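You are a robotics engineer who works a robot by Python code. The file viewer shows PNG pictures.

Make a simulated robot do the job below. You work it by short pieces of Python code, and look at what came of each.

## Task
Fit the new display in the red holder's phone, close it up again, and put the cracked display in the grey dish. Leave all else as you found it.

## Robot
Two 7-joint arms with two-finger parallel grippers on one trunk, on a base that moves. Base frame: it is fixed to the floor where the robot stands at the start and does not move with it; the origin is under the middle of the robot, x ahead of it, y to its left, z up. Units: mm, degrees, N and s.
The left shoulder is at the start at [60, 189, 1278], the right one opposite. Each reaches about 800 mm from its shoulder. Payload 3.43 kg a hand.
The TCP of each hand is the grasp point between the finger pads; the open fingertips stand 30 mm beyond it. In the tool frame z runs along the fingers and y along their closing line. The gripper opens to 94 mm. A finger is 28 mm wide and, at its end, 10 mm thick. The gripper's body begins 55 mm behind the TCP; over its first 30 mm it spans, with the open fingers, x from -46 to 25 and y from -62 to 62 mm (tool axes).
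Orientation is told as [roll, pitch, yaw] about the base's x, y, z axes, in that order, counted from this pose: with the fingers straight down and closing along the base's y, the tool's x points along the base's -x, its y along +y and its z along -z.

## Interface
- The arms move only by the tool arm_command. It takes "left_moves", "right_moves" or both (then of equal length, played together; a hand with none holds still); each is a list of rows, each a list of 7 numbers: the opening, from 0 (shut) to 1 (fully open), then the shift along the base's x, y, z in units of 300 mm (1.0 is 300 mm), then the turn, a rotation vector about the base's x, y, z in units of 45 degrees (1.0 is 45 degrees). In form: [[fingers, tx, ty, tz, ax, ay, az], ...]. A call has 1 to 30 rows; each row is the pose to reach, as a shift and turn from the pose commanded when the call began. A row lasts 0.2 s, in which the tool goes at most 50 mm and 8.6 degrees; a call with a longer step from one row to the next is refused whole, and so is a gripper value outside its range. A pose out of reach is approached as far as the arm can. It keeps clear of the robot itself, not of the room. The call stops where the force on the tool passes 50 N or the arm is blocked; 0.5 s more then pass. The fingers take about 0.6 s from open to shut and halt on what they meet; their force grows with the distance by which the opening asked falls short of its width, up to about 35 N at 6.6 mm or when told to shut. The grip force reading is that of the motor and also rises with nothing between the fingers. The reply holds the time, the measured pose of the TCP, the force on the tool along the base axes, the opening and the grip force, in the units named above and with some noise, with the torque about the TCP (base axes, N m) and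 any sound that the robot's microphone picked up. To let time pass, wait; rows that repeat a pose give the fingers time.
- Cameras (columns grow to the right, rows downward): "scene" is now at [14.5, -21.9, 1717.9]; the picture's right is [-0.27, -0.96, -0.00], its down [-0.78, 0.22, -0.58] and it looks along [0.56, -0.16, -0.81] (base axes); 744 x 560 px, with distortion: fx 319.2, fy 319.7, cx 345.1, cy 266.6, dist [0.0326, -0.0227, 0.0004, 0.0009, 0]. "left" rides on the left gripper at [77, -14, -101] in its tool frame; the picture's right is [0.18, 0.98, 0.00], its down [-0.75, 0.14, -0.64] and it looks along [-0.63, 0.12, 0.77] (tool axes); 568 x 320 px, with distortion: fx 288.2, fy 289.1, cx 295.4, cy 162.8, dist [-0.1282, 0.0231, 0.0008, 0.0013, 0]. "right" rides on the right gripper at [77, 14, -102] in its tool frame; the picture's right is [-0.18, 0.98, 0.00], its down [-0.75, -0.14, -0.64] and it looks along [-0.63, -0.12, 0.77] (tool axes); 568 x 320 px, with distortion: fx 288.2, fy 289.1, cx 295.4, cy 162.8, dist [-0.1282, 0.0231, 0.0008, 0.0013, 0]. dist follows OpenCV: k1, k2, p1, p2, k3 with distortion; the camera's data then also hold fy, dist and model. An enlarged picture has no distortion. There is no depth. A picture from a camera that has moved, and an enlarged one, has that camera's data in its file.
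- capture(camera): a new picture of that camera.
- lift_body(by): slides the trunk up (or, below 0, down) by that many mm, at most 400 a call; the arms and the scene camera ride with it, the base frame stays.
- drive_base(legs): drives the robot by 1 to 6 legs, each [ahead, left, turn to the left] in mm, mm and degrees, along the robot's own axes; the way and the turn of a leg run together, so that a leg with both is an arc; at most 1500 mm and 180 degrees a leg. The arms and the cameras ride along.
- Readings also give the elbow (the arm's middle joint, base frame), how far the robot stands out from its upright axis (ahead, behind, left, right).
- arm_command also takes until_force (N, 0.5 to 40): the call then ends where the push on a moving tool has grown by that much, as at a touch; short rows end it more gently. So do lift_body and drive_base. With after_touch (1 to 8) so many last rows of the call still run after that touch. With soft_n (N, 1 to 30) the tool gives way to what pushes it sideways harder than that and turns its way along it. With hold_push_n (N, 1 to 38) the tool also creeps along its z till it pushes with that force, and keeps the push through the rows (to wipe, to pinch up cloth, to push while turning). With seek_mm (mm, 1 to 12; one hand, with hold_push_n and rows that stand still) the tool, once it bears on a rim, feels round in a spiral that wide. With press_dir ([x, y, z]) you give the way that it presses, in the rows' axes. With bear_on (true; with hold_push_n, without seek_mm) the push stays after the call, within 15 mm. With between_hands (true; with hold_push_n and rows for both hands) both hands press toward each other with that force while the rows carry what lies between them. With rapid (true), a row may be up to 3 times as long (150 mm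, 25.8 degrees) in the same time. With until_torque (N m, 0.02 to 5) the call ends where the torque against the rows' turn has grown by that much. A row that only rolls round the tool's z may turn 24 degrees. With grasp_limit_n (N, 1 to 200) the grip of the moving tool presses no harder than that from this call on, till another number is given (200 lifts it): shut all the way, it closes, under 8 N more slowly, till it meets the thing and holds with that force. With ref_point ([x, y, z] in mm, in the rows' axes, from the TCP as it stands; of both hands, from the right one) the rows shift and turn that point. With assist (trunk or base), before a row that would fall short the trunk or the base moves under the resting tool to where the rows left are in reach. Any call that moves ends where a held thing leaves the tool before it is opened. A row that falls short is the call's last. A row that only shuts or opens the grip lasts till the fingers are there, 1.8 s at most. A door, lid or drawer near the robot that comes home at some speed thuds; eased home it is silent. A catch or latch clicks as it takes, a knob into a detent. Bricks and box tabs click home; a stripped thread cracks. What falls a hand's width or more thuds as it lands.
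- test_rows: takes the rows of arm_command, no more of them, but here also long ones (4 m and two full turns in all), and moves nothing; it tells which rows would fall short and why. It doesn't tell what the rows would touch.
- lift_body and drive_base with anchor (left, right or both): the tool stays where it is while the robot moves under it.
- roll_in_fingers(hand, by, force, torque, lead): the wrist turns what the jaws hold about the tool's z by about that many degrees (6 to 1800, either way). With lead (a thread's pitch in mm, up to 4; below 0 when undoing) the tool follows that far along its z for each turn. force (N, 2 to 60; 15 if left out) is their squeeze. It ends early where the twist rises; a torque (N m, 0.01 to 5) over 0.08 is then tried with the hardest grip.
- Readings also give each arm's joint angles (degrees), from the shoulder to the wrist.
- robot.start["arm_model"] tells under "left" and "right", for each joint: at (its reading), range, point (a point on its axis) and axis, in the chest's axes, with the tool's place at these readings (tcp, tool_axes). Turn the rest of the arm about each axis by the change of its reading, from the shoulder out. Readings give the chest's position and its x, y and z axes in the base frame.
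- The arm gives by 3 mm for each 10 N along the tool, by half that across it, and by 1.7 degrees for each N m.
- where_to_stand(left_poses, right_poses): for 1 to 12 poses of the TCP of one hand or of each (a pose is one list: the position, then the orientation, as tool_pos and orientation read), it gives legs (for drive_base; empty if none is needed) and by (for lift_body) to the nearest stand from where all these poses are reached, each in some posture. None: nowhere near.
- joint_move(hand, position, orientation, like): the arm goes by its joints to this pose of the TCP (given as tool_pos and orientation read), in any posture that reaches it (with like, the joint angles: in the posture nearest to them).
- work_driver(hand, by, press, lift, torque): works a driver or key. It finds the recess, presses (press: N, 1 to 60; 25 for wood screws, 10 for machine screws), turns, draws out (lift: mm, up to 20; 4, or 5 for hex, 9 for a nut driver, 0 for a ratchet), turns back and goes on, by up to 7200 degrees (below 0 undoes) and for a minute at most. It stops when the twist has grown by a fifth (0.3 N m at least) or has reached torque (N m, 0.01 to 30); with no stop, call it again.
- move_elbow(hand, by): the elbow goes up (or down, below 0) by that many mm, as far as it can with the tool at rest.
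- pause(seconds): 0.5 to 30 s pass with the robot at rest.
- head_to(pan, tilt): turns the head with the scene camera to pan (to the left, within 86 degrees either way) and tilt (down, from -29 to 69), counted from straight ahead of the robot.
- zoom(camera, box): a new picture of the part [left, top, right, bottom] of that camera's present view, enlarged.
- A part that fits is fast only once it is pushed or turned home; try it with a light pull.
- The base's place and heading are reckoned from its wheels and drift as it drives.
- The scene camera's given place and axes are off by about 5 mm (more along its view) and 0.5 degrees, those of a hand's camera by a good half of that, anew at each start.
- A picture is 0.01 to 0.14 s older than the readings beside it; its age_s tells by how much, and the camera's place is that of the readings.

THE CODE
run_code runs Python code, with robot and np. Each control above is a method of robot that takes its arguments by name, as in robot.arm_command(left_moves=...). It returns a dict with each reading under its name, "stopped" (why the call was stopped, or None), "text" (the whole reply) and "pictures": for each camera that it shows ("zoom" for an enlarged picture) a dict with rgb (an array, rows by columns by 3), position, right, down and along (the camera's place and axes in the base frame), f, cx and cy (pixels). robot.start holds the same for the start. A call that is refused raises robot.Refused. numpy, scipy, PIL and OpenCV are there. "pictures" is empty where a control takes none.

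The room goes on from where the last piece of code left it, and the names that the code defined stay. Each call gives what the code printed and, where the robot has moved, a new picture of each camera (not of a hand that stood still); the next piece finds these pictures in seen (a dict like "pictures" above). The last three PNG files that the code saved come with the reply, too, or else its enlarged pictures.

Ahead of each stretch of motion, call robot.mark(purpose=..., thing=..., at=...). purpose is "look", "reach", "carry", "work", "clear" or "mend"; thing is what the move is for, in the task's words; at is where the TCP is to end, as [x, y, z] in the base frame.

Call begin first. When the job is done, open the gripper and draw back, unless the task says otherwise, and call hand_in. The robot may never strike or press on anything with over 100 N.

Request:
begin()

```text
The code runs in /workdir/runs/start0.
time: 0.0
left_tool_pos: [413.5, 26.8, 1057.2]
left_orientation: [0.0, 0.1, 0.0]
left_force: [-0.6, 0.2, -0.3]
left_torque: [-0.04, 0.0, -0.02]
left_grip_width: 93.8
left_gripper_force: 0.1
left_joint angles: [-24.5, 31.6, 19.7, 100.8, 0.0, 27.9, 24.5]
left_elbow: [268.4, 94.4, 1487.3]
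right_tool_pos: [338.2, -331.6, 1071.5]
right_orientation: [0.0, 0.1, 0.0]
right_force: [0.2, 1.1, 0.4]
right_torque: [0.01, -0.03, 0.0]
right_grip_width: 93.7
right_gripper_force: 0.0
right_joint angles: [27.3, 19.3, 23.4, 117.5, 0.0, 19.7, -27.4]
right_elbow: [225.2, -272.4, 1522.2]
trunk travel left (down, up): [-850.0, 140.0]
robot x, y, heading: [-1.7, -1.6, -0.0]
stands out: [466.0, 230.0, 274.0, 394.0]
chest position: [1.7, -0.3, 1277.2]
chest axes: [[1.0, 0.0, -0.0015], [0.0, 1.0, 0.0009], [0.0015, -0.0009, 1.0]]
head pan, tilt: [-15.7, 54.4]
at 0 s; pictures: scene, right, left
```

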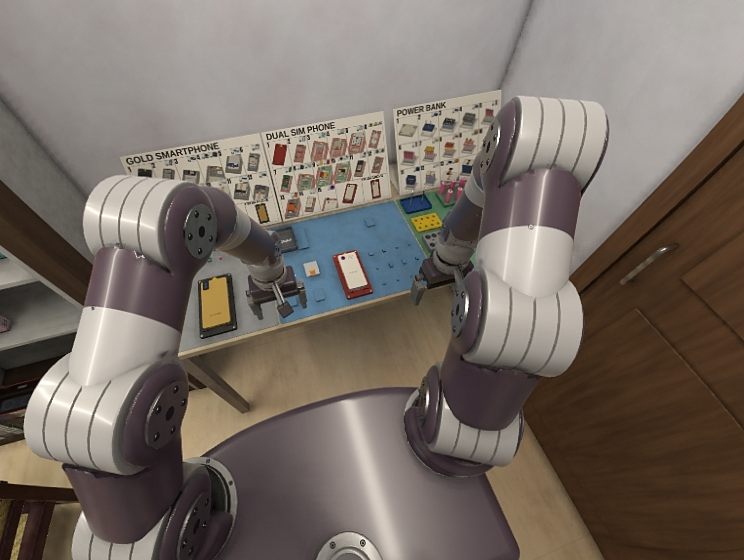

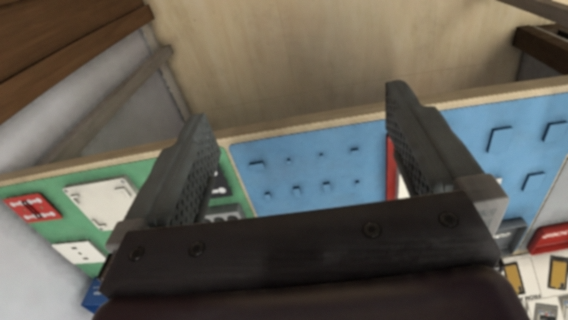

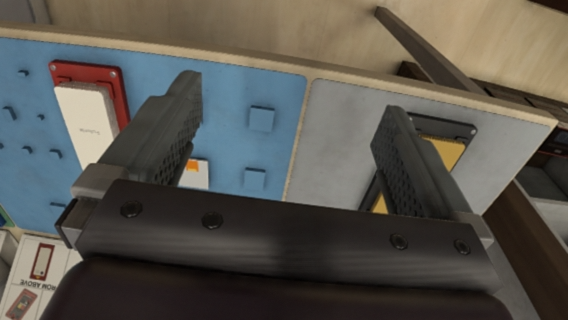

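```python
print(robot.start.keys())
p=robot.start['pictures']
for k,v in p.items(): print(k,{a:(b if a!='rgb' else b.shape) for a,b in v.items()})
z=robot.zoom(camera='scene',box=[255,105,395,225])
z=robot.zoom(camera='scene',box=[260,195,440,330])
z=robot.zoom(camera='scene',box=[380,80,520,290])
print({a:(b if a!='rgb' else b.shape) for a,b in z['pictures']['zoom'].items()})
```

```text
dict_keys(['stopped', 'text', 'time', 'left_tool_pos', 'left_orientation', 'left_force', 'left_torque', 'left_grip_width', 'left_gripper_force', 'left_joint angles', 'left_elbow', 'right_tool_pos', 'right_orientation', 'right_force', 'right_torque', 'right_grip_width', 'right_gripper_force', 'right_joint angles', 'right_elbow', 'trunk travel left (down, up)', 'robot x, y, heading', 'stands out', 'chest position', 'chest axes', 'head pan, tilt', 'pictures', 'arm_model'])
scene {'position': array([  14.5,  -21.9, 1717.9]), 'right': array([-2.708e-01, -9.626e-01, -5.000e-04]), 'down': array([-0.7835,  0.2207, -0.5809]), 'along': array([ 0.5593, -0.1569, -0.814 ]), 'f': 319.2, 'cx': 345.1, 'cy': 266.6, 'fy': 319.7, 'dist': array([ 0.0326, -0.0227,  0.0004,  0.0009,  0.    ]), 'model': 'radial', 'age_s': 0.05, 'rgb': (560, 744, 3)}
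right {'position': array([ 260. , -317.7, 1173.5]), 'right': array([ 1.837e-01,  9.830e-01, -9.000e-04]), 'down': array([ 0.7546, -0.1405,  0.641 ]), 'along': array([ 0.63  , -0.1184, -0.7675]), 'f': 288.2, 'cx': 295.4, 'cy': 162.8, 'fy': 289.1, 'dist': array([-0.1282,  0.0231,  0.0008,  0.0013,  0.    ]), 'model': 'radial', 'age_s': 0.04, 'rgb': (320, 568, 3)}
left {'position': array([ 335.6,   12.8, 1158.2]), 'right': array([-1.841e-01,  9.829e-01,  4.000e-04]), 'down': array([0.7531, 0.1407, 0.6427]), 'along': array([ 0.6317,  0.1186, -0.7661]), 'f': 288.2, 'cx': 295.4, 'cy': 162.8, 'fy': 289.1, 'dist': array([-0.1282,  0.0231,  0.0008,  0.0013,  0.    ]), 'model': 'radial', 'age_s': 0.019, 'rgb': (320, 568, 3)}
{'position': array([  14.5,  -21.9, 1717.9]), 'right': array([-2.708e-01, -9.626e-01, -5.000e-04]), 'down': array([-0.7835,  0.2207, -0.5809]), 'along': array([ 0.5593, -0.1569, -0.814 ]), 'f': 865.7, 'cx': 90.1, 'cy': 500.9, 'age_s': 0.05, 'rgb': (564, 744, 3)}
at 0 s; pictures: 002_zoom.png, 003_zoom.png, 004_zoom.png
```

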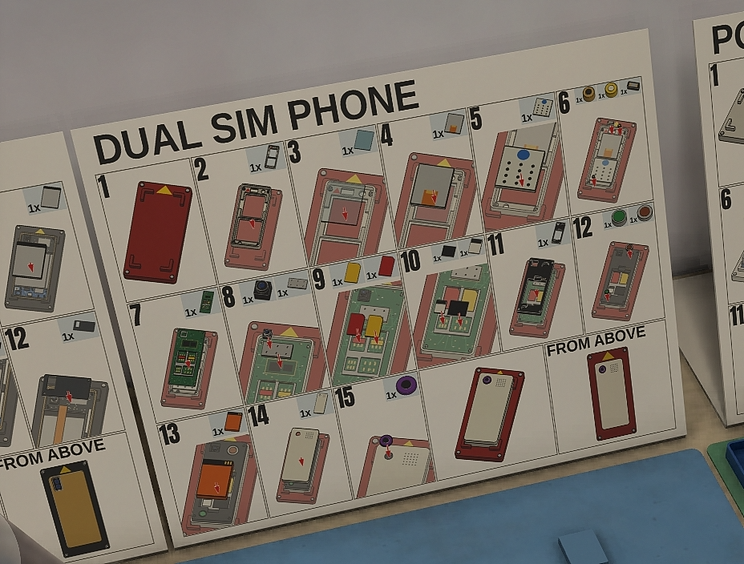

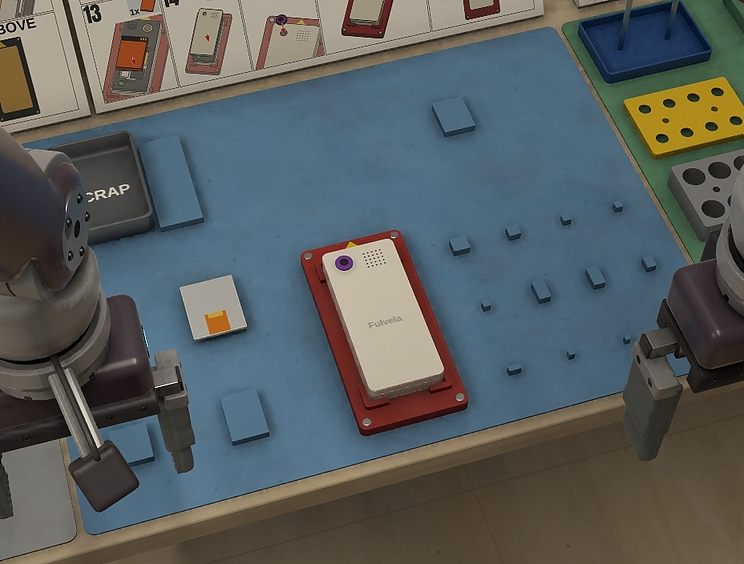

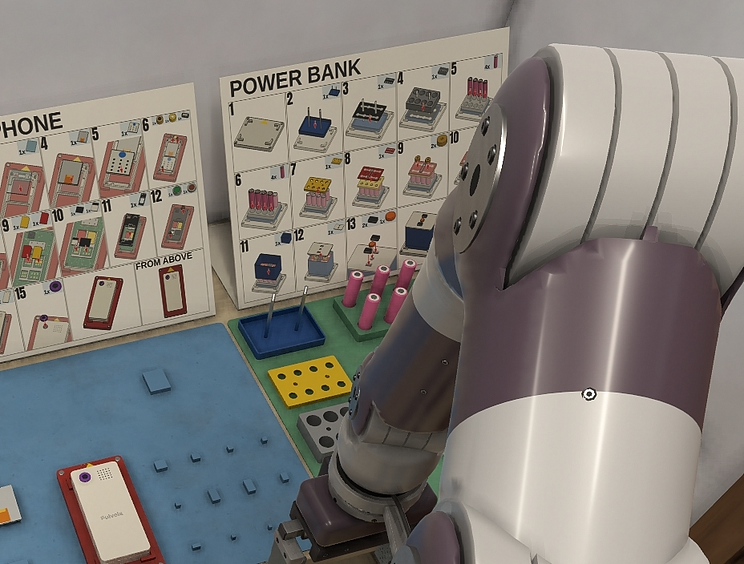

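```python
z=robot.zoom(camera='scene',box=[268,130,318,175])
z=robot.zoom(camera='scene',box=[305,125,350,168])
z=robot.zoom(camera='scene',box=[340,118,388,162])
```

```text
at 0 s; pictures: 005_zoom.png, 006_zoom.png, 007_zoom.png
```

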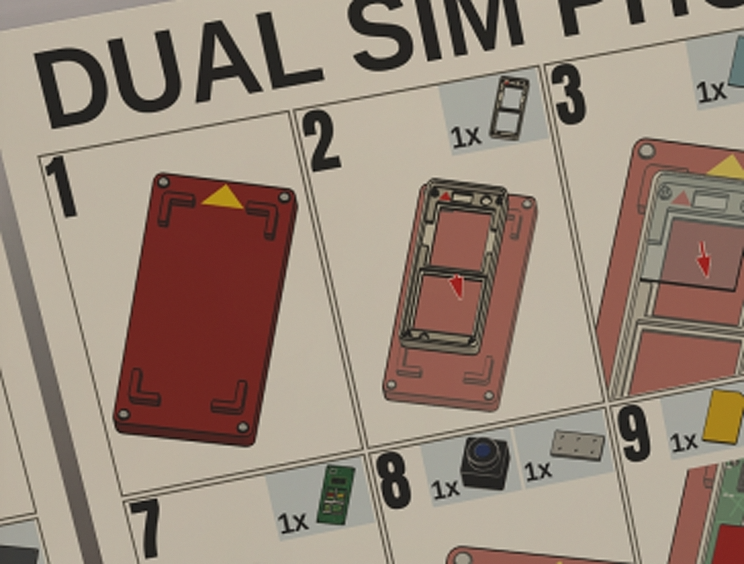

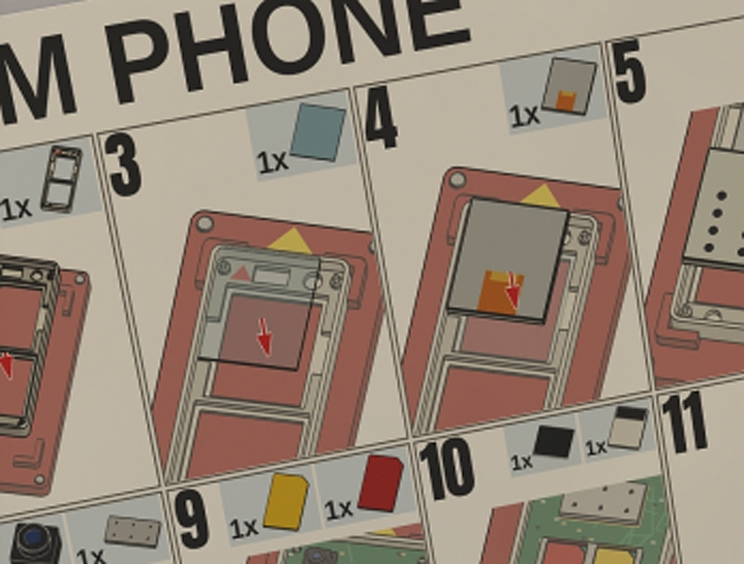

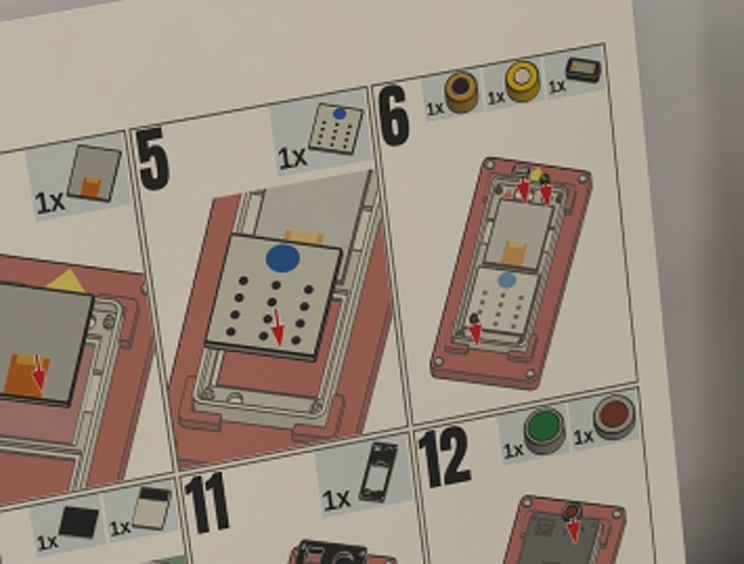

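```python
z=robot.zoom(camera='scene',box=[274,160,322,200])
z=robot.zoom(camera='scene',box=[310,155,355,195])
z=robot.zoom(camera='scene',box=[345,148,390,188])
```

```text
at 0 s; pictures: 008_zoom.png, 009_zoom.png, 010_zoom.png
```

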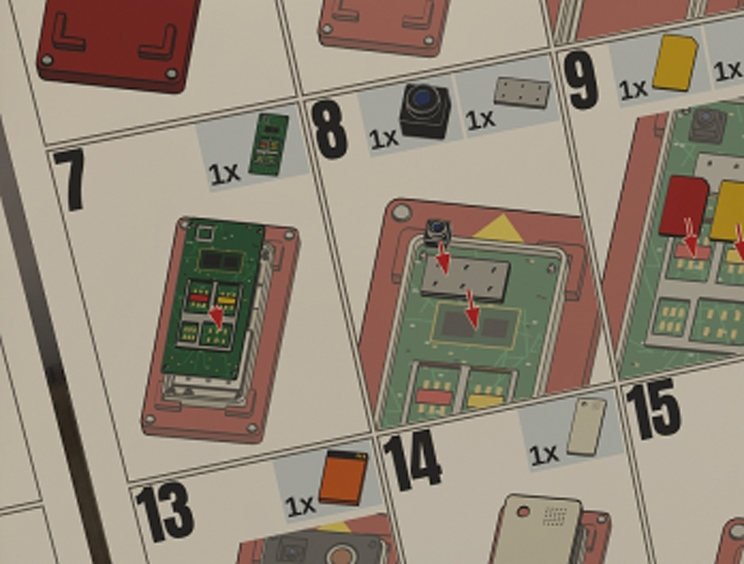

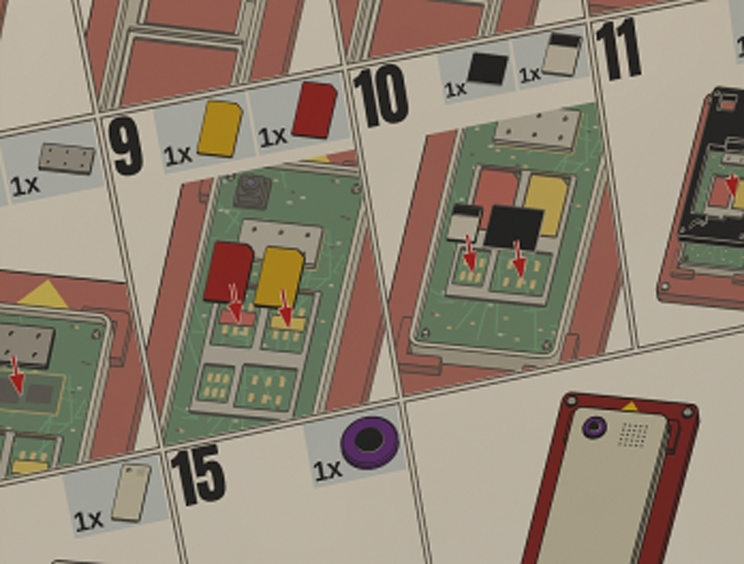

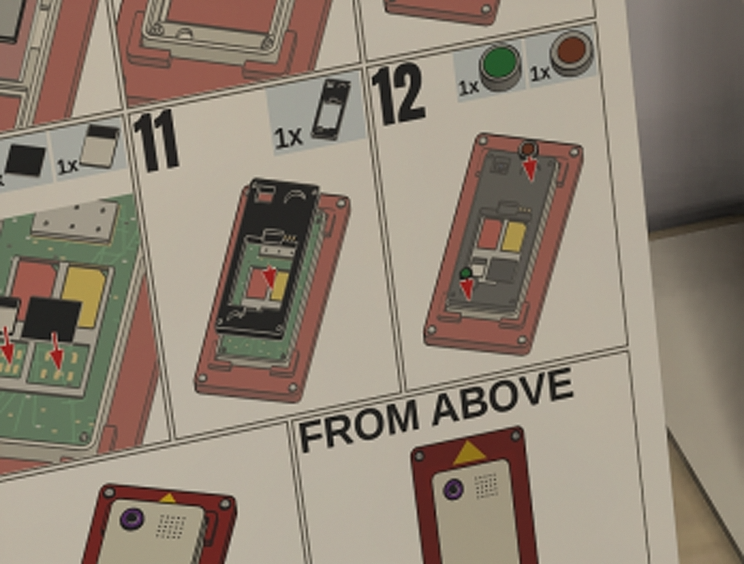

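```python
z=robot.zoom(camera='scene',box=[280,186,325,226])
z=robot.zoom(camera='scene',box=[315,176,390,216])
z=robot.zoom(camera='scene',box=[320,245,385,305])
```

```text
at 0 s; pictures: 011_zoom.png, 012_zoom.png, 013_zoom.png
```

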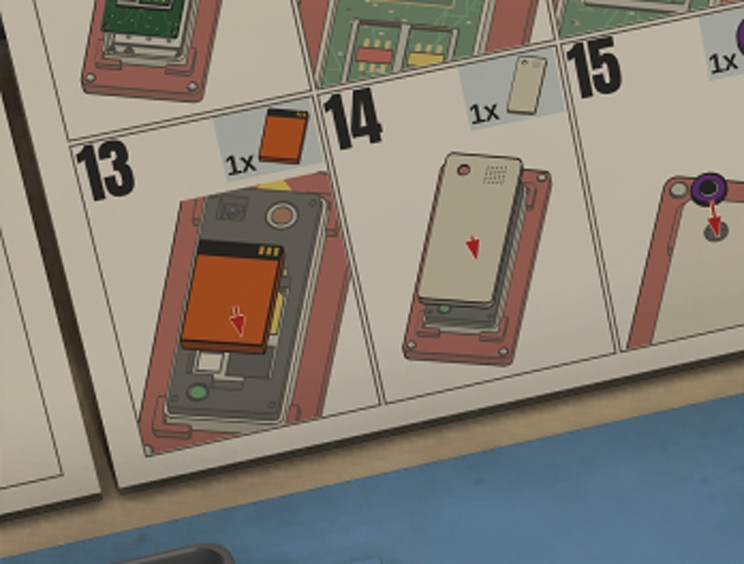

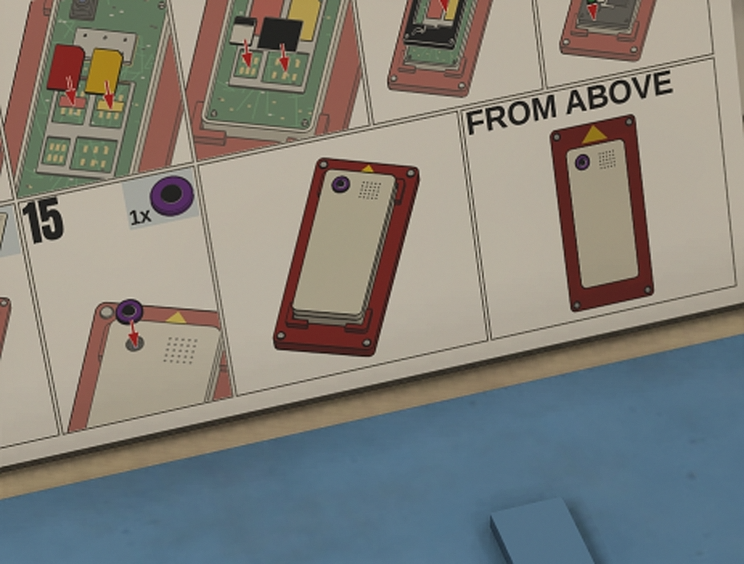

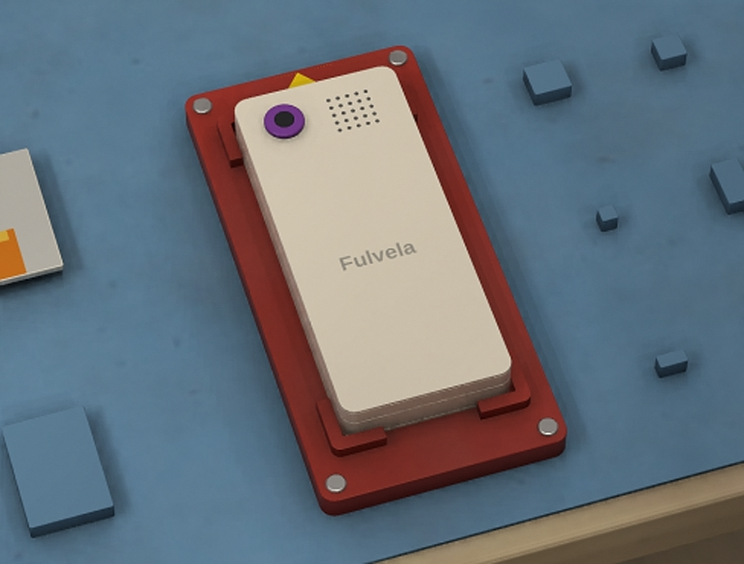

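```python
import cv2, os, json
from PIL import Image
from scipy.spatial.transform import Rotation as Rot
np.set_printoptions(precision=2,suppress=True,linewidth=150)
def ray(p,u,v):
    if 'dist' in p and p['dist'] is not None and np.any(p['dist']):
        K=np.array([[p['f'],0,p['cx']],[0,p.get('fy',p['f']),p['cy']],[0,0,1]])
        q=cv2.undistortPointsIter(np.array([[[u,v]]],float),K,np.array(p['dist'],float),None,None,(3,50,1e-9))[0,0]
    else: q=[(u-p['cx'])/p['f'],(v-p['cy'])/p.get('fy',p['f'])]
    d=q[0]*np.array(p['right'])+q[1]*np.array(p['down'])+np.array(p['along'])
    return np.array(p['position'],float),d/np.linalg.norm(d)
def onz(p,u,v,z):
    o,d=ray(p,u,v); return o+d*(z-o[2])/d[2]
def proj(p,X):
    X=np.atleast_2d(X).astype(float)-p['position']
    c=np.stack([X@p['right'],X@p['down'],X@p['along']],1)
    K=np.array([[p['f'],0,p['cx']],[0,p.get('fy',p['f']),p['cy']],[0,0,1]])
    d=np.array(p['dist'],float) if 'dist' in p else np.zeros(5)
    return cv2.projectPoints(c,np.zeros(3),np.zeros(3),K,d)[0][:,0]
def tri(obs):
    A=np.zeros((3,3));b=np.zeros(3);R=[]
    for p,u,v in obs:
        o,d=ray(p,u,v);M=np.eye(3)-np.outer(d,d);A+=M;b+=M@o;R.append((o,M))
    X=np.linalg.solve(A,b)
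    return X,[round(float(np.linalg.norm(M@(X-o))),2) for o,M in R]
def Z(cam,box):
    return robot.zoom(camera=cam,box=list(map(int,box)))['pictures']['zoom']
S1=Z('scene',[320,245,385,305])
S2=Z('scene',[265,220,345,310])
L1=Z('left',[30,40,180,190])
R1=Z('right',[220,110,430,230])
print(robot.start['arm_model'])
```

```text
{'left': {'at': [-24.48, 31.59, 19.7, 100.81, -0.03, 27.88, 24.5], 'range': [[-129.0, 129.0], [-18.0, 155.0], [-26.0, 95.0], [2.0, 147.0], [-164.0, 164.0], [-115.0, 55.0], [-172.0, 172.0]], 'point': [[58.2, 189.9, -99.7], [58.1, 190.0, 0.3], [133.6, 155.7, 135.7], [266.0, 95.5, 208.2], [330.8, 65.9, 148.0], [409.4, 30.1, -14.4], [409.5, 30.1, -84.4]], 'axis': [[-0.0015, 0.0009, 1.0], [0.4143, 0.9101, -0.0002], [0.4143, 0.9101, -0.0002], [0.4143, 0.9101, -0.0002], [-0.4272, 0.1947, 0.8829], [0.4147, 0.9099, 0.0], [-0.0019, 0.0009, 1.0]], 'slides': [False, False, False, False, False, False, False], 'tcp': [409.8, 29.9, -219.4], 'tool_axes': [[-1.0, 0.0001, -0.0019], [0.0001, 1.0, -0.0009], [0.0019, -0.0009, -1.0]]}, 'right': {'at': [27.34, 19.31, 23.42, 117.54, 0.03, 19.7, -27.36], 'range': [[-129.0, 129.0], [-18.0, 155.0], [-26.0, 95.0], [2.0, 147.0], [-164.0, 164.0], [-115.0, 55.0], [-172.0, 172.0]], 'point': [[58.2, -187.7, -99.3], [58.1, -187.6, 0.7], [104.5, -211.6, 150.6], [222.7, -272.7, 243.9], [277.8, -301.2, 174.3], [333.2, -329.8, 1.2], [333.3, -329.9, -68.8]], 'axis': [[0.0015, -0.0009, -1.0], [0.4592, 0.8883, -0.0002], [0.4592, 0.8883, -0.0002], [0.4592, 0.8883, -0.0002], [0.3013, -0.1559, -0.9407], [0.4596, 0.8881, 0.0], [0.002, -0.0011, -1.0]], 'slides': [False, False, False, False, False, False, False], 'tcp': [333.6, -330.1, -203.8], 'tool_axes': [[-1.0, 0.0, -0.002], [0.0, 1.0, -0.0011], [0.002, -0.0011, -1.0]]}}
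at 0 s; pictures: 015_zoom.png, 016_zoom.png, 017_zoom.png
```

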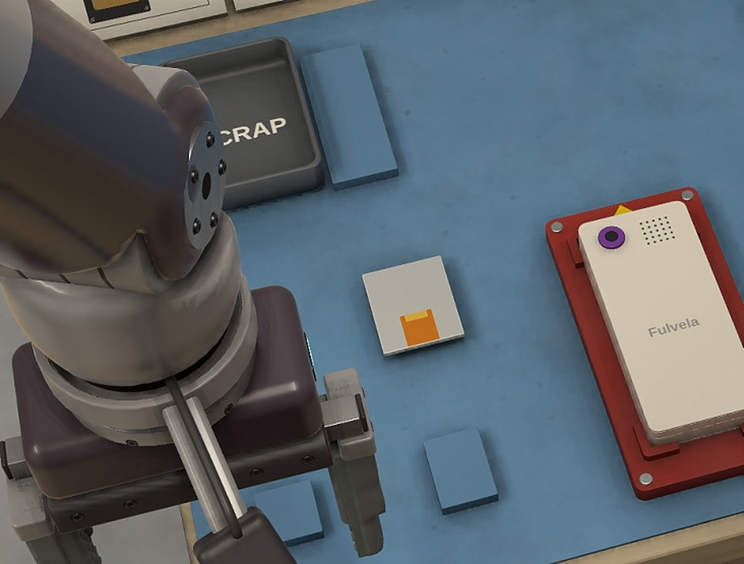

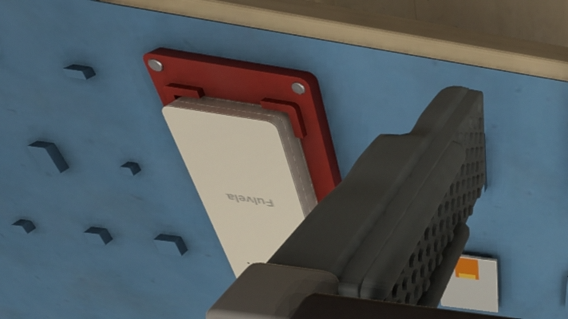

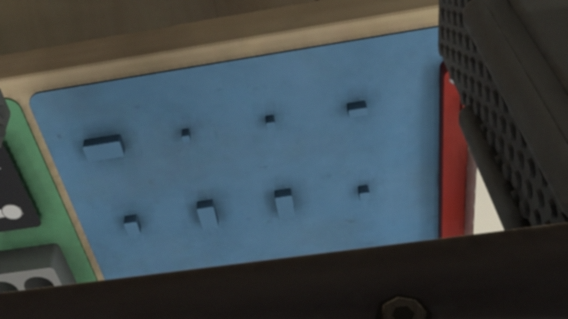

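```python
print(tri([(S1,336,483),(L1,299,88)]))
print(tri([(S1,547,427),(L1,154,65)]))
print('F',tri([(S1,343,263),(L1,273,201)]))
print('disp',tri([(S2,384,354),(L1,497,260)]))
print('ped',tri([(S1,607,213),(L1,131,169),(R1,363,194)]))
print('ped',tri([(S1,671,358),(L1,79,73),(R1,357,111)]))
```

```text
(array([ 489.34, -166.5 ,  864.34]), [0.45, 0.45])
(array([ 488.66, -238.61,  867.89]), [0.7, 0.7])
F (array([ 560.79, -189.86,  880.73]), [1.14, 1.14])
disp (array([597.08, -57.94, 864.07]), [0.02, 0.02])
ped (array([ 565.48, -283.88,  866.49]), [2.56, 3.19, 2.17])
ped (array([ 503.31, -284.3 ,  867.71]), [2.8, 3.18, 2.53])
at 0 s; pictures: none, as the robot has not moved
```

```python
def ortho(p,z,x0,x1,y0,y1,s=4,grid=10,name=None,lab=2):
    # up = +x, right = -y
    H=int((x1-x0)*s);W=int((y1-y0)*s)
    xs=x1-(np.arange(H)+.5)/s; ys=y1-(np.arange(W)+.5)/s
    X,Y=np.meshgrid(xs,ys,indexing='ij')
    P=np.stack([X.ravel(),Y.ravel(),np.full(X.size,z)],1)-p['position']
    a=P@p['right'];b=P@p['down'];c=P@p['along']
    a=a/c;b=b/c
    if 'dist' in p:
        k1,k2,p1,p2,k3=p['dist'];r2=a*a+b*b;k=1+k1*r2+k2*r2*r2
        a,b=a*k+2*p1*a*b+p2*(r2+2*a*a),b*k+p1*(r2+2*b*b)+2*p2*a*b
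    u=(a*p['f']+p['cx']).reshape(H,W).astype(np.float32);v=(b*p.get('fy',p['f'])+p['cy']).reshape(H,W).astype(np.float32)
    im=cv2.remap(np.ascontiguousarray(p['rgb']),u,v,cv2.INTER_CUBIC)
    if grid:
        ov=im.copy()
        for x in np.arange(np.ceil(x0/grid)*grid,x1,grid):
            r=int(round((x1-x)*s-.5));cv2.line(ov,(0,r),(W,r),(255,255,0),1)
        for y in np.arange(np.ceil(y0/grid)*grid,y1,grid):
            r=int(round((y1-y)*s-.5));cv2.line(ov,(r,0),(r,H),(255,255,0),1)
        im=cv2.addWeighted(im,.78,ov,.22,0)
        for x in np.arange(np.ceil(x0/grid/lab)*grid*lab,x1,grid*lab):
            cv2.putText(im,'%d'%x,(2,int((x1-x)*s)+4),0,.4,(255,255,255),1)
        for y in np.arange(np.ceil(y0/grid/lab)*grid*lab,y1,grid*lab):
            cv2.putText(im,'%d'%y,(int((y1-y)*s)-14,12),0,.4,(255,255,255),1)
    if name: Image.fromarray(im).save(name)
    return im
S3=Z('scene',[255,190,435,330])
ortho(S3,858,440,830,-440,120,s=2,grid=20,name='map.png');
ortho(S1,881,470,650,-260,-140,s=5,grid=10,name='ph.png');
```

```text
at 0 s; pictures: map.png, ph.png
```

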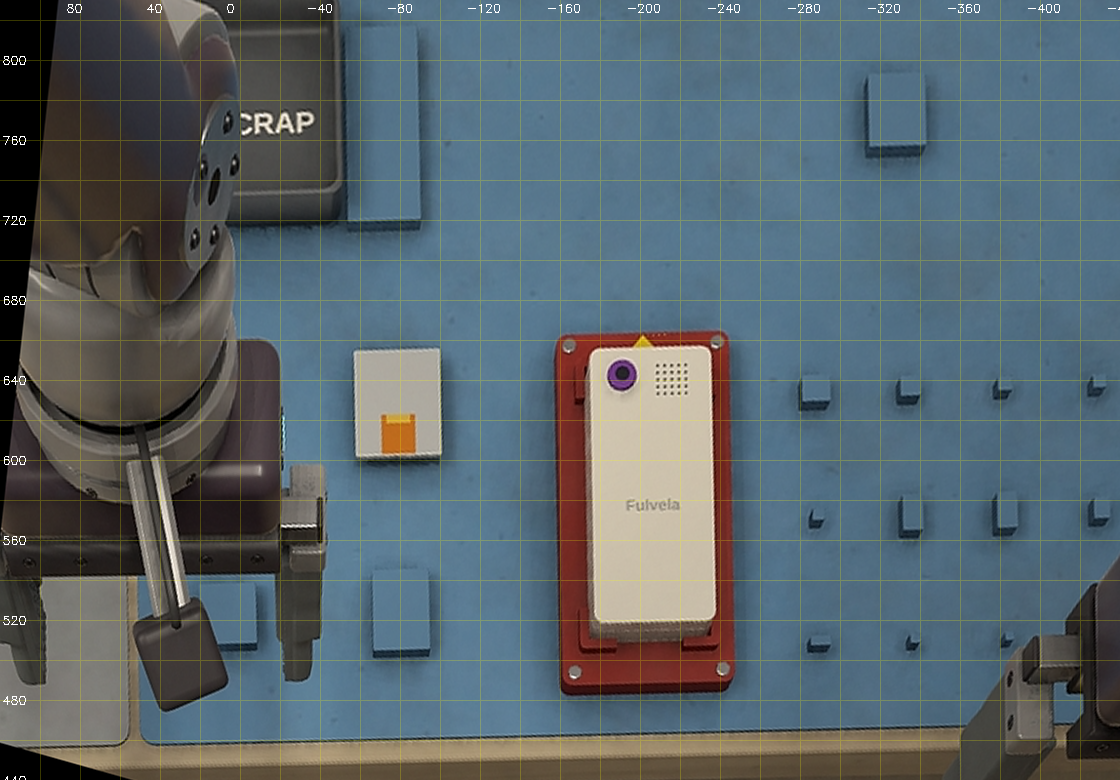

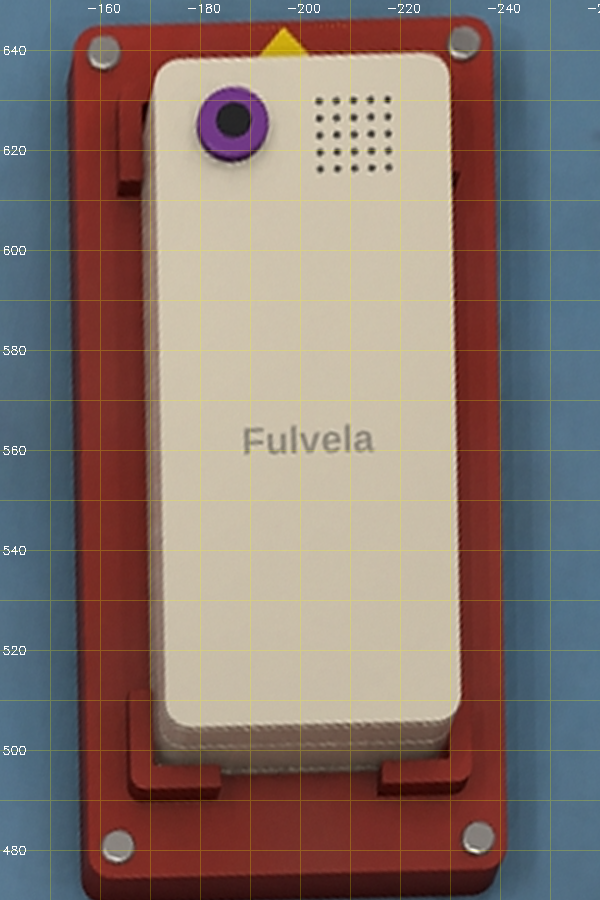

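```python
S4=Z('scene',[342,279,376,303])
L2=Z('left',[55,70,125,115])
L3=Z('left',[85,80,135,150])
```

```text
at 0 s; pictures: 019_zoom.png, 020_zoom.png, 021_zoom.png
```

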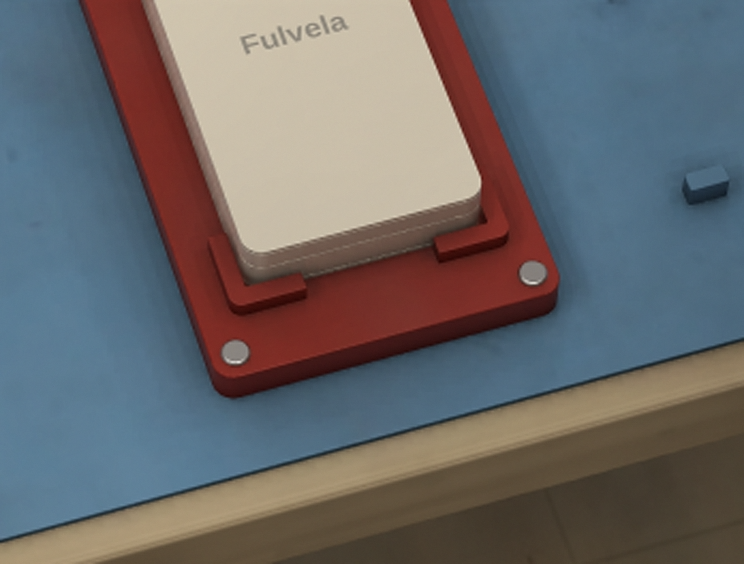

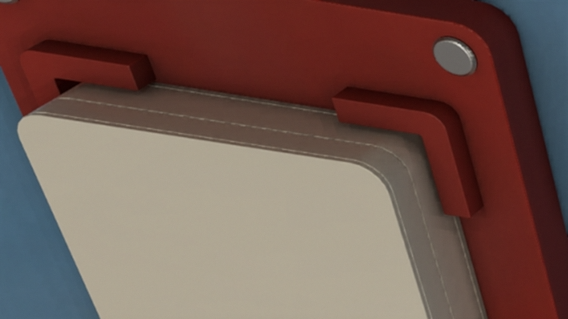

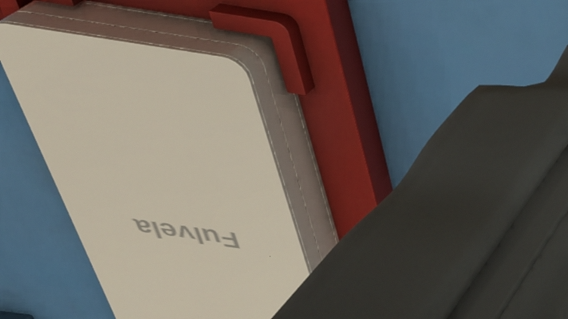

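```python
LAST={'r':robot.start}
def state():
    return LAST['r']
def RM(o): return Rot.from_euler('xyz',o,degrees=True)
def show(r,h='right'):
    print('t',r['time'],'stop',r['stopped'],'pos',r[h+'_tool_pos'],'ori',r[h+'_orientation'],'F',r[h+'_force'],'T',r[h+'_torque'],'w',r[h+'_grip_width'],'gf',r[h+'_gripper_force'])
    for l in r['text'].split('\n'):
        if not any(l.startswith(k) for k in ('time','left_','right_','trunk','robot x','stands','chest','head')) and l.strip(): print('   >',l)
OPEN={'left':1.0,'right':1.0}
def path_rows(p0,o0,wps,o1,g0,g1,vmax=40,gspan=(0,1),ospan=(0,1),round_=0,n=None):
    pts=[np.array(p0,float)]+[np.array(w,float) for w in wps]
    # dense polyline with rounded corners
    D=[pts[0]]
    for i in range(1,len(pts)-1):
        a,b,c=pts[i-1],pts[i],pts[i+1]
        r=round_[i-1] if hasattr(round_,'__len__') else round_
        la,lc=np.linalg.norm(a-b),np.linalg.norm(c-b)
        ra,rc=min(r,la*(0.5 if i>1 else 0.9)),min(r,lc*(0.5 if i<len(pts)-2 else .9))
        A=b+(a-b)*ra/max(la,1e-9);C=b+(c-b)*rc/max(lc,1e-9)
        for t in np.linspace(0,1,12): D.append((1-t)**2*A+2*t*(1-t)*b+t*t*C)
    D.append(pts[-1]);D=np.array(D)
    s=np.r_[0,np.cumsum(np.linalg.norm(np.diff(D,axis=0),axis=1))];L=s[-1]
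    rv=(RM(o1)*RM(o0).inv()).as_rotvec(degrees=True)
    if n is None: n=int(max(2,np.ceil(1.57*L/vmax),np.ceil(1.6*np.linalg.norm(rv)/7.5/(ospan[1]-ospan[0]))))
    n=min(n,30)
    rows=[]
    for k in range(1,n+1):
        u=0.5-0.5*np.cos(np.pi*k/n)
        P=np.array([np.interp(u*L,s,D[:,j]) for j in range(3)]) if L>1e-6 else pts[0]
        fo=np.clip((u-ospan[0])/(ospan[1]-ospan[0]),0,1);fg=np.clip((u-gspan[0])/(gspan[1]-gspan[0]),0,1)
        rows.append([float(g0+(g1-g0)*fg)]+list((P-pts[0])/300)+list(rv*fo/45))
    return [[float(x) for x in r] for r in rows]
def go(h,wps,ori=None,w=None,vmax=40,round_=0,gspan=(0,1),ospan=(0,1),n=None,hold=0,**kw):
    r=state();p0=r[h+'_tool_pos'];o0=r[h+'_orientation']
    if np.ndim(wps)==1: wps=[wps]
    g1=OPEN[h] if w is None else min(1,w/94)
    rows=path_rows(p0,o0,wps,o0 if ori is None else ori,OPEN[h],g1,vmax,gspan,ospan,round_,n)
    rows+= [rows[-1]]*hold
    r=robot.arm_command(**{h+'_moves':rows},**kw);LAST['r']=r;OPEN[h]=g1;show(r,h);return r
def rel(h,d,w=None,n=None,vmax=25,rv=(0,0,0),hold=0,**kw):
    d=np.array(d,float);g1=OPEN[h] if w is None else min(1,w/94)
    if n is None: n=int(max(1,np.ceil(1.57*np.linalg.norm(d)/vmax)))
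    rows=[]
    for k in range(1,n+1):
        u=0.5-0.5*np.cos(np.pi*k/n) if 'until_force' not in kw else k/n
        rows.append([float(g1)]+[float(x) for x in d*u/300]+[float(x*u/45) for x in rv])
    rows+=[rows[-1]]*hold
    r=robot.arm_command(**{h+'_moves':rows},**kw);LAST['r']=r;OPEN[h]=g1;show(r,h);return r
for tgt in [(515,-201,975),(572,-201,905),(760,-72,890),(760,-160,885),(760,-250,885),(770,-10,900),(522,-80,890)]:
    d=(np.array(tgt)-state()['right_tool_pos'])/300
    print(tgt,robot.test_rows(right_moves=[[1,*map(float,d),0,0,0]])['text'])
```

```text
(515, -201, 975) every row is in reach
(572, -201, 905) every row is in reach
(760, -72, 890) right hand would fall short: row 1 (row 1: joint 6 at its end (1 is at the shoulder); short by 169.0 mm and 0.0 degrees; no clear posture reaches the last pose from here; it does with the base 200.0 mm ahead and 0.0 to the left; with assist the robot looks for a place from which the rows are in reach)
(760, -160, 885) right hand would fall short: row 1 (row 1: joint 6 at its end (1 is at the shoulder); short by 156.0 mm and 0.0 degrees; no clear posture reaches the last pose from here; it does with the base 200.0 mm ahead and 0.0 to the left; with assist the robot looks for a place from which the rows are in reach)
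(760, -250, 885) right hand would fall short: row 1 (row 1: joint 6 at its end (1 is at the shoulder); short by 156.0 mm and 0.0 degrees; no clear posture reaches the last pose from here; it does with the base 200.0 mm ahead and 0.0 to the left; with assist the robot looks for a place from which the rows are in reach)
(770, -10, 900) right hand would fall short: row 1 (row 1: joint 6 at its end (1 is at the shoulder); short by 195.0 mm and 0.0 degrees; no clear posture reaches the last pose from here; it does with the base 200.0 mm ahead and 0.0 to the left and the trunk moved by -150.0; with assist the robot looks for a place from which the rows are in reach)
(522, -80, 890) every row is in reach
at 0 s; pictures: scene
```

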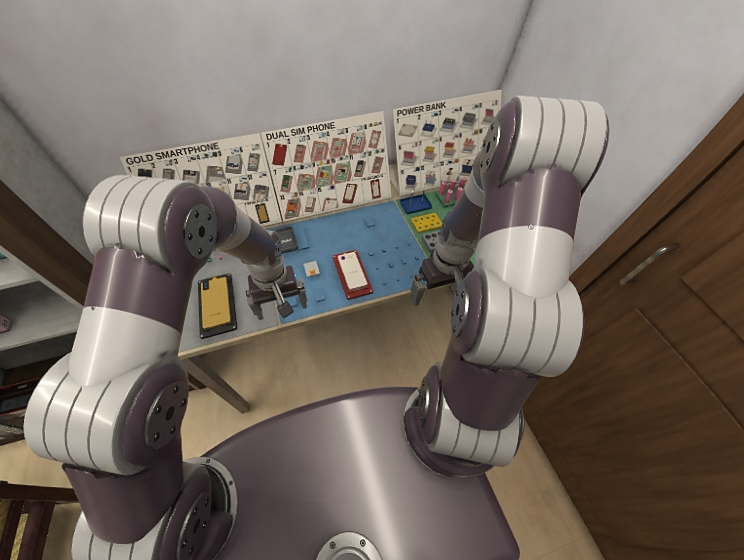

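```python
P=[(572,-201,895),(572,-201,970),(765,-72,890),(750,-160,885),(750,-250,885),(765,0,900),(522,-80,890),(625,-78,890),(765,-72,950)]
print(robot.where_to_stand(right_poses=[list(p)+[0,0,0] for p in P])['text'])
print(robot.where_to_stand(right_poses=[list(p)+[0,0,0] for p in P if p[1]<0],left_poses=[[765,0,900,0,0,0],[625,-78,890,0,0,0],[572,-201,900,0,0,0]])['text'])
AM=robot.start['arm_model']
def fk(h,q):
    m=AM[h];T=np.eye(4);pts=[]
    for i in range(7):
        a=np.array(m['axis'][i]);a/=np.linalg.norm(a);p=np.array(m['point'][i])
        pts.append((T@np.r_[p,1])[:3])
        Rm=Rot.from_rotvec(a*np.radians(q[i]-m['at'][i])).as_matrix()
        M=np.eye(4);M[:3,:3]=Rm;M[:3,3]=p-Rm@p;T=T@M
    return (T@np.r_[m['tcp'],1])[:3],T[:3,:3]@np.array(m['tool_axes']).T,pts
from scipy.optimize import least_squares
R0=np.diag([-1.,1,-1])
def ik(h,pos,ori,chest):
    m=AM[h];lo,hi=np.array(m['range']).T
    def f(q):
        p,Rm,_=fk(h,q)
        return np.r_[p+chest-pos,300*Rot.from_matrix(Rm@(RM(ori).as_matrix()@R0).T).as_rotvec(),0.02*(q-(lo+hi)/2)/(hi-lo)*100]
    s=least_squares(f,m['at'],bounds=(lo,hi));return s.x,np.linalg.norm(s.fun[:6])
for ch in [(200,0,1277),(200,50,1200),(220,50,1180),(220,80,1150)]:
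    print(ch)
    for p in P:
        q,e=ik('right',np.array(p),[0,0,0],np.array(ch));print('  ',p,q.round(0),round(e,1))
```

```text
legs: [[300.0, 75.0, 0.0]]
by: 0.0
legs: [[300.0, 0.0, 0.0]]
by: 0.0
(200, 0, 1277)
   (572, -201, 895) [ 2. 49. 33. 99. -7. -0.  4.] 0.0
   (572, -201, 970) [  2.  33.  34. 106.   0.   7.  -3.] 0.0
   (765, -72, 890) [-13.  78.  13.  47.   0.  42.  13.] 0.0
   (750, -160, 885) [-3. 72. 18. 55.  0. 35.  3.] 0.0
   (750, -250, 885) [ 7. 73. 17. 54.  0. 36. -7.] 0.0
   (765, 0, 900) [-20.  83.   8.  40.   0.  48.  20.] 0.0
   (522, -80, 890) [-22.  47.  38. 101.  -1.  -6.  23.] 0.0
   (625, -78, 890) [-17.  54.  31.  83.   0.  13.  16.] 0.0
   (765, -72, 950) [-13.  67.  16.  54.   0.  44.  13.] 0.0
(200, 50, 1200)
   (572, -201, 895) [ 11.  33.  34. 105.   0.   8. -12.] 0.0
   (572, -201, 970) [ 11.  21.  31. 110.   0.  18. -12.] 0.0
   (765, -72, 890) [-7. 62. 17. 58.  0. 43.  7.] 0.0
   (750, -160, 885) [ 3. 59. 20. 63.  0. 38. -3.] 0.0
   (750, -250, 885) [ 13.  61.  18.  60.   0.  41. -13.] 0.0
   (765, 0, 900) [-15.  64.  15.  54.   0.  47.  15.] 0.0
   (522, -80, 890) [-12.  31.  36. 114.  -3.  -1.  15.] 0.0
   (625, -78, 890) [-9. 39. 31. 93.  0. 16.  9.] 0.0
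   (765, -72, 950) [-7. 54. 18. 62.  0. 47.  7.] 0.0
(220, 50, 1180)
   (572, -201, 895) [ 12.  28.  34. 110.   0.   7. -12.] 0.0
   (572, -201, 970) [ 12.  15.  31. 115.   0.  19. -12.] 0.0
   (765, -72, 890) [-8. 55. 20. 65.  0. 40.  8.] 0.0
   (750, -160, 885) [ 3. 52. 22. 70.  0. 36. -3.] 0.0
   (750, -250, 885) [ 13.  54.  21.  67.   0.  38. -13.] 0.0
   (765, 0, 900) [-16.  56.  18.  62.   0.  44.  16.] 0.0
   (522, -80, 890) [-13.  26.  36. 120.  -2.  -2.  15.] 0.0
   (625, -78, 890) [-10.  34.  32.  99.   0.  15.  10.] 0.0
   (765, -72, 950) [-8. 47. 20. 68.  0. 45.  8.] 0.0
(220, 80, 1150)
   (572, -201, 895) [ 18.  24.  33. 111.   0.  13. -18.] 0.0
   (572, -201, 970) [ 18.  12.  29. 114.   0.  25. -18.] 0.0
   (765, -72, 890) [-4. 50. 20. 68.  0. 42.  4.] 0.0
   (750, -160, 885) [ 6. 48. 22. 72.  0. 39. -6.] 0.0
   (750, -250, 885) [ 17.  52.  20.  66.   0.  42. -17.] 0.0
   (765, 0, 900) [-12.  51.  19.  65.   0.  45.  12.] 0.0
   (522, -80, 890) [ -6.  20.  35. 124.   2.   2.   4.] 0.0
   (625, -78, 890) [ -5.  29.  31. 102.   0.  18.   5.] 0.0
   (765, -72, 950) [-4. 43. 20. 70.  0. 48.  4.] 0.0
at 0 s; pictures: scene
```

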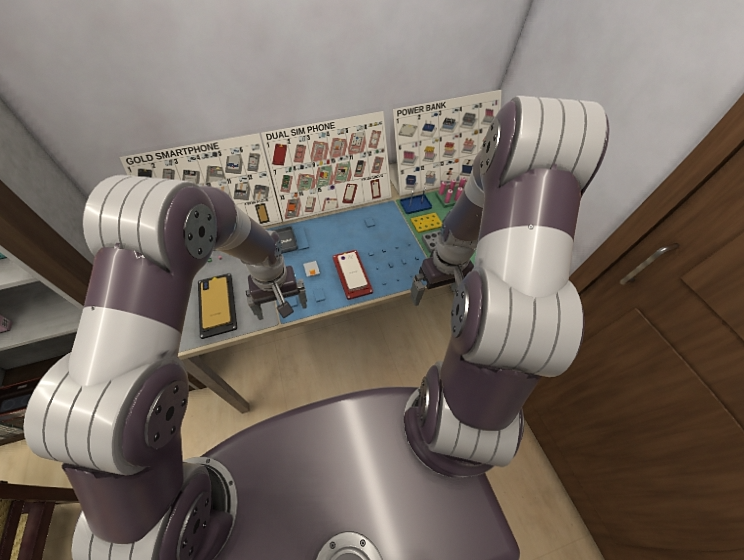

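```python
sc=robot.start['pictures']['scene']
print(onz(sc,245,410,0), onz(sc,182,358,850), onz(sc,430,288,850))
rr=robot.start['pictures']['right'];print(onz(rr,168,50,0))
ll=robot.start['pictures']['left'];print(onz(ll,378,10,0))
S5=Z('scene',[150,280,560,470])
S6=Z('scene',[180,200,320,345])
```

```text
[486.93 364.53   0.  ] [435.39 327.62 850.  ] [ 457.38 -426.31  850.  ]
[ 528.   -907.47    0.  ]
[498.83 359.08   0.  ]
at 0 s; pictures: 033_zoom.png, 034_zoom.png
```

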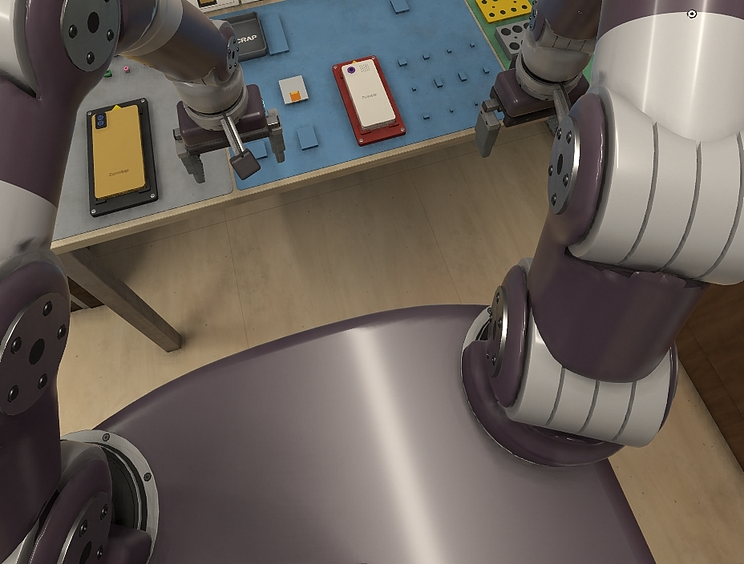

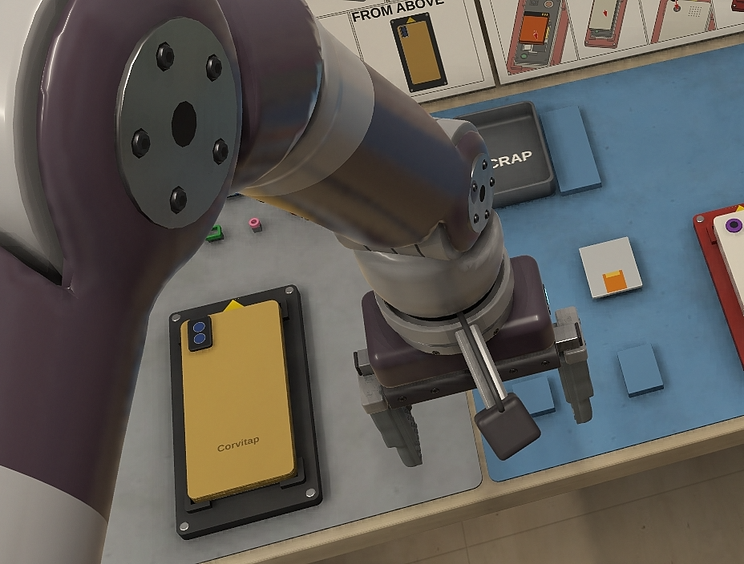

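```python
robot.mark(purpose='reach',thing="red holder's phone",at=[558,-291,1071])
r=robot.drive_base(legs=[[220,40,0]]);LAST['r']=r;print(r['text'])
```

```text
time: 2.4
left_tool_pos: [629.5, 68.9, 1057.8]
left_orientation: [0.1, 0.1, 0.1]
left_force: [-1.2, -0.6, 0.1]
left_torque: [0.02, -0.01, 0.01]
left_grip_width: 93.8
left_gripper_force: 0.0
left_joint angles: [-24.5, 31.6, 19.7, 100.8, -0.1, 28.0, 24.5]
left_elbow: [485.1, 135.4, 1487.9]
right_tool_pos: [553.3, -291.3, 1072.4]
right_orientation: [0.1, 0.0, 0.2]
right_force: [0.1, -0.7, -0.1]
right_torque: [0.03, 0.0, -0.01]
right_grip_width: 93.7
right_gripper_force: 0.1
right_joint angles: [27.4, 19.3, 23.4, 117.6, 0.1, 19.7, -27.5]
right_elbow: [442.5, -232.4, 1518.4]
trunk travel left (down, up): [-850.0, 140.0]
robot x, y, heading: [215.7, 40.0, 0.3]
stands out: [466.0, 258.0, 275.0, 394.0]
chest position: [218.0, 38.9, 1277.4]
chest axes: [[1.0, 0.0027, -0.0016], [-0.0027, 1.0, 0.0009], [0.0016, -0.0008, 1.0]]
head pan, tilt: [-15.7, 54.4]
at 2 s; pictures: scene, right, left
```

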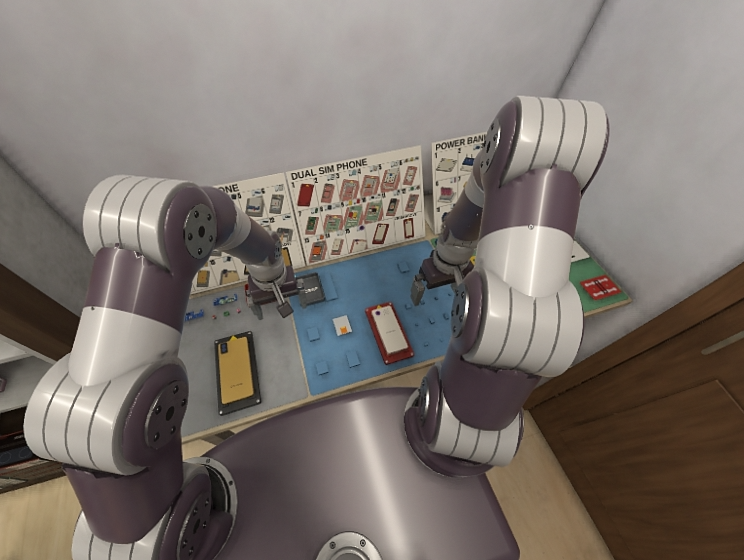

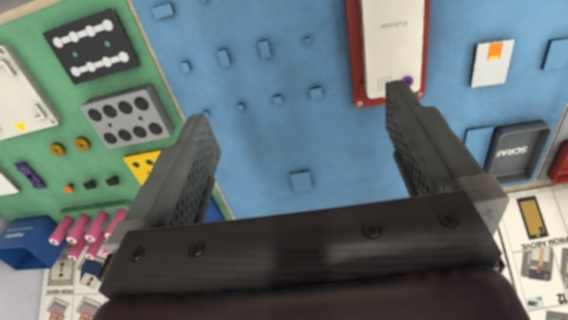

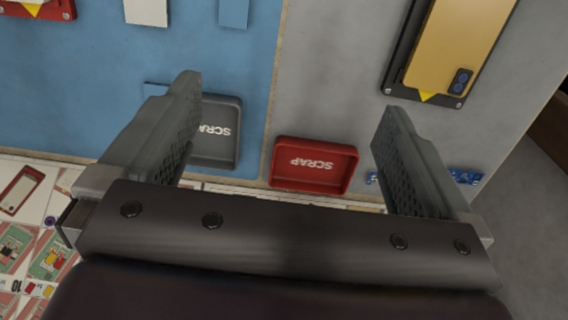

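```python
A_sc=seen['scene'];A_r=seen['right'];A_l=seen['left']
SA=Z('scene',[285,245,460,400])
SB=Z('scene',[355,298,425,372])
SC=Z('scene',[290,265,365,345])
RA=Z('right',[330,0,450,115])
RB=Z('right',[440,20,568,190])
LA=Z('left',[110,0,290,180])
ortho(SA,858,440,860,-440,80,s=2,grid=20,name='map.png');
B1=Z('scene',[292,178,350,222]);B2=Z('scene',[332,168,392,213])
Image.fromarray(B1['rgb']).save('b1.png');Image.fromarray(B2['rgb']).save('b2.png')
```

```text
at 2 s; pictures: map.png, b1.png, b2.png
```

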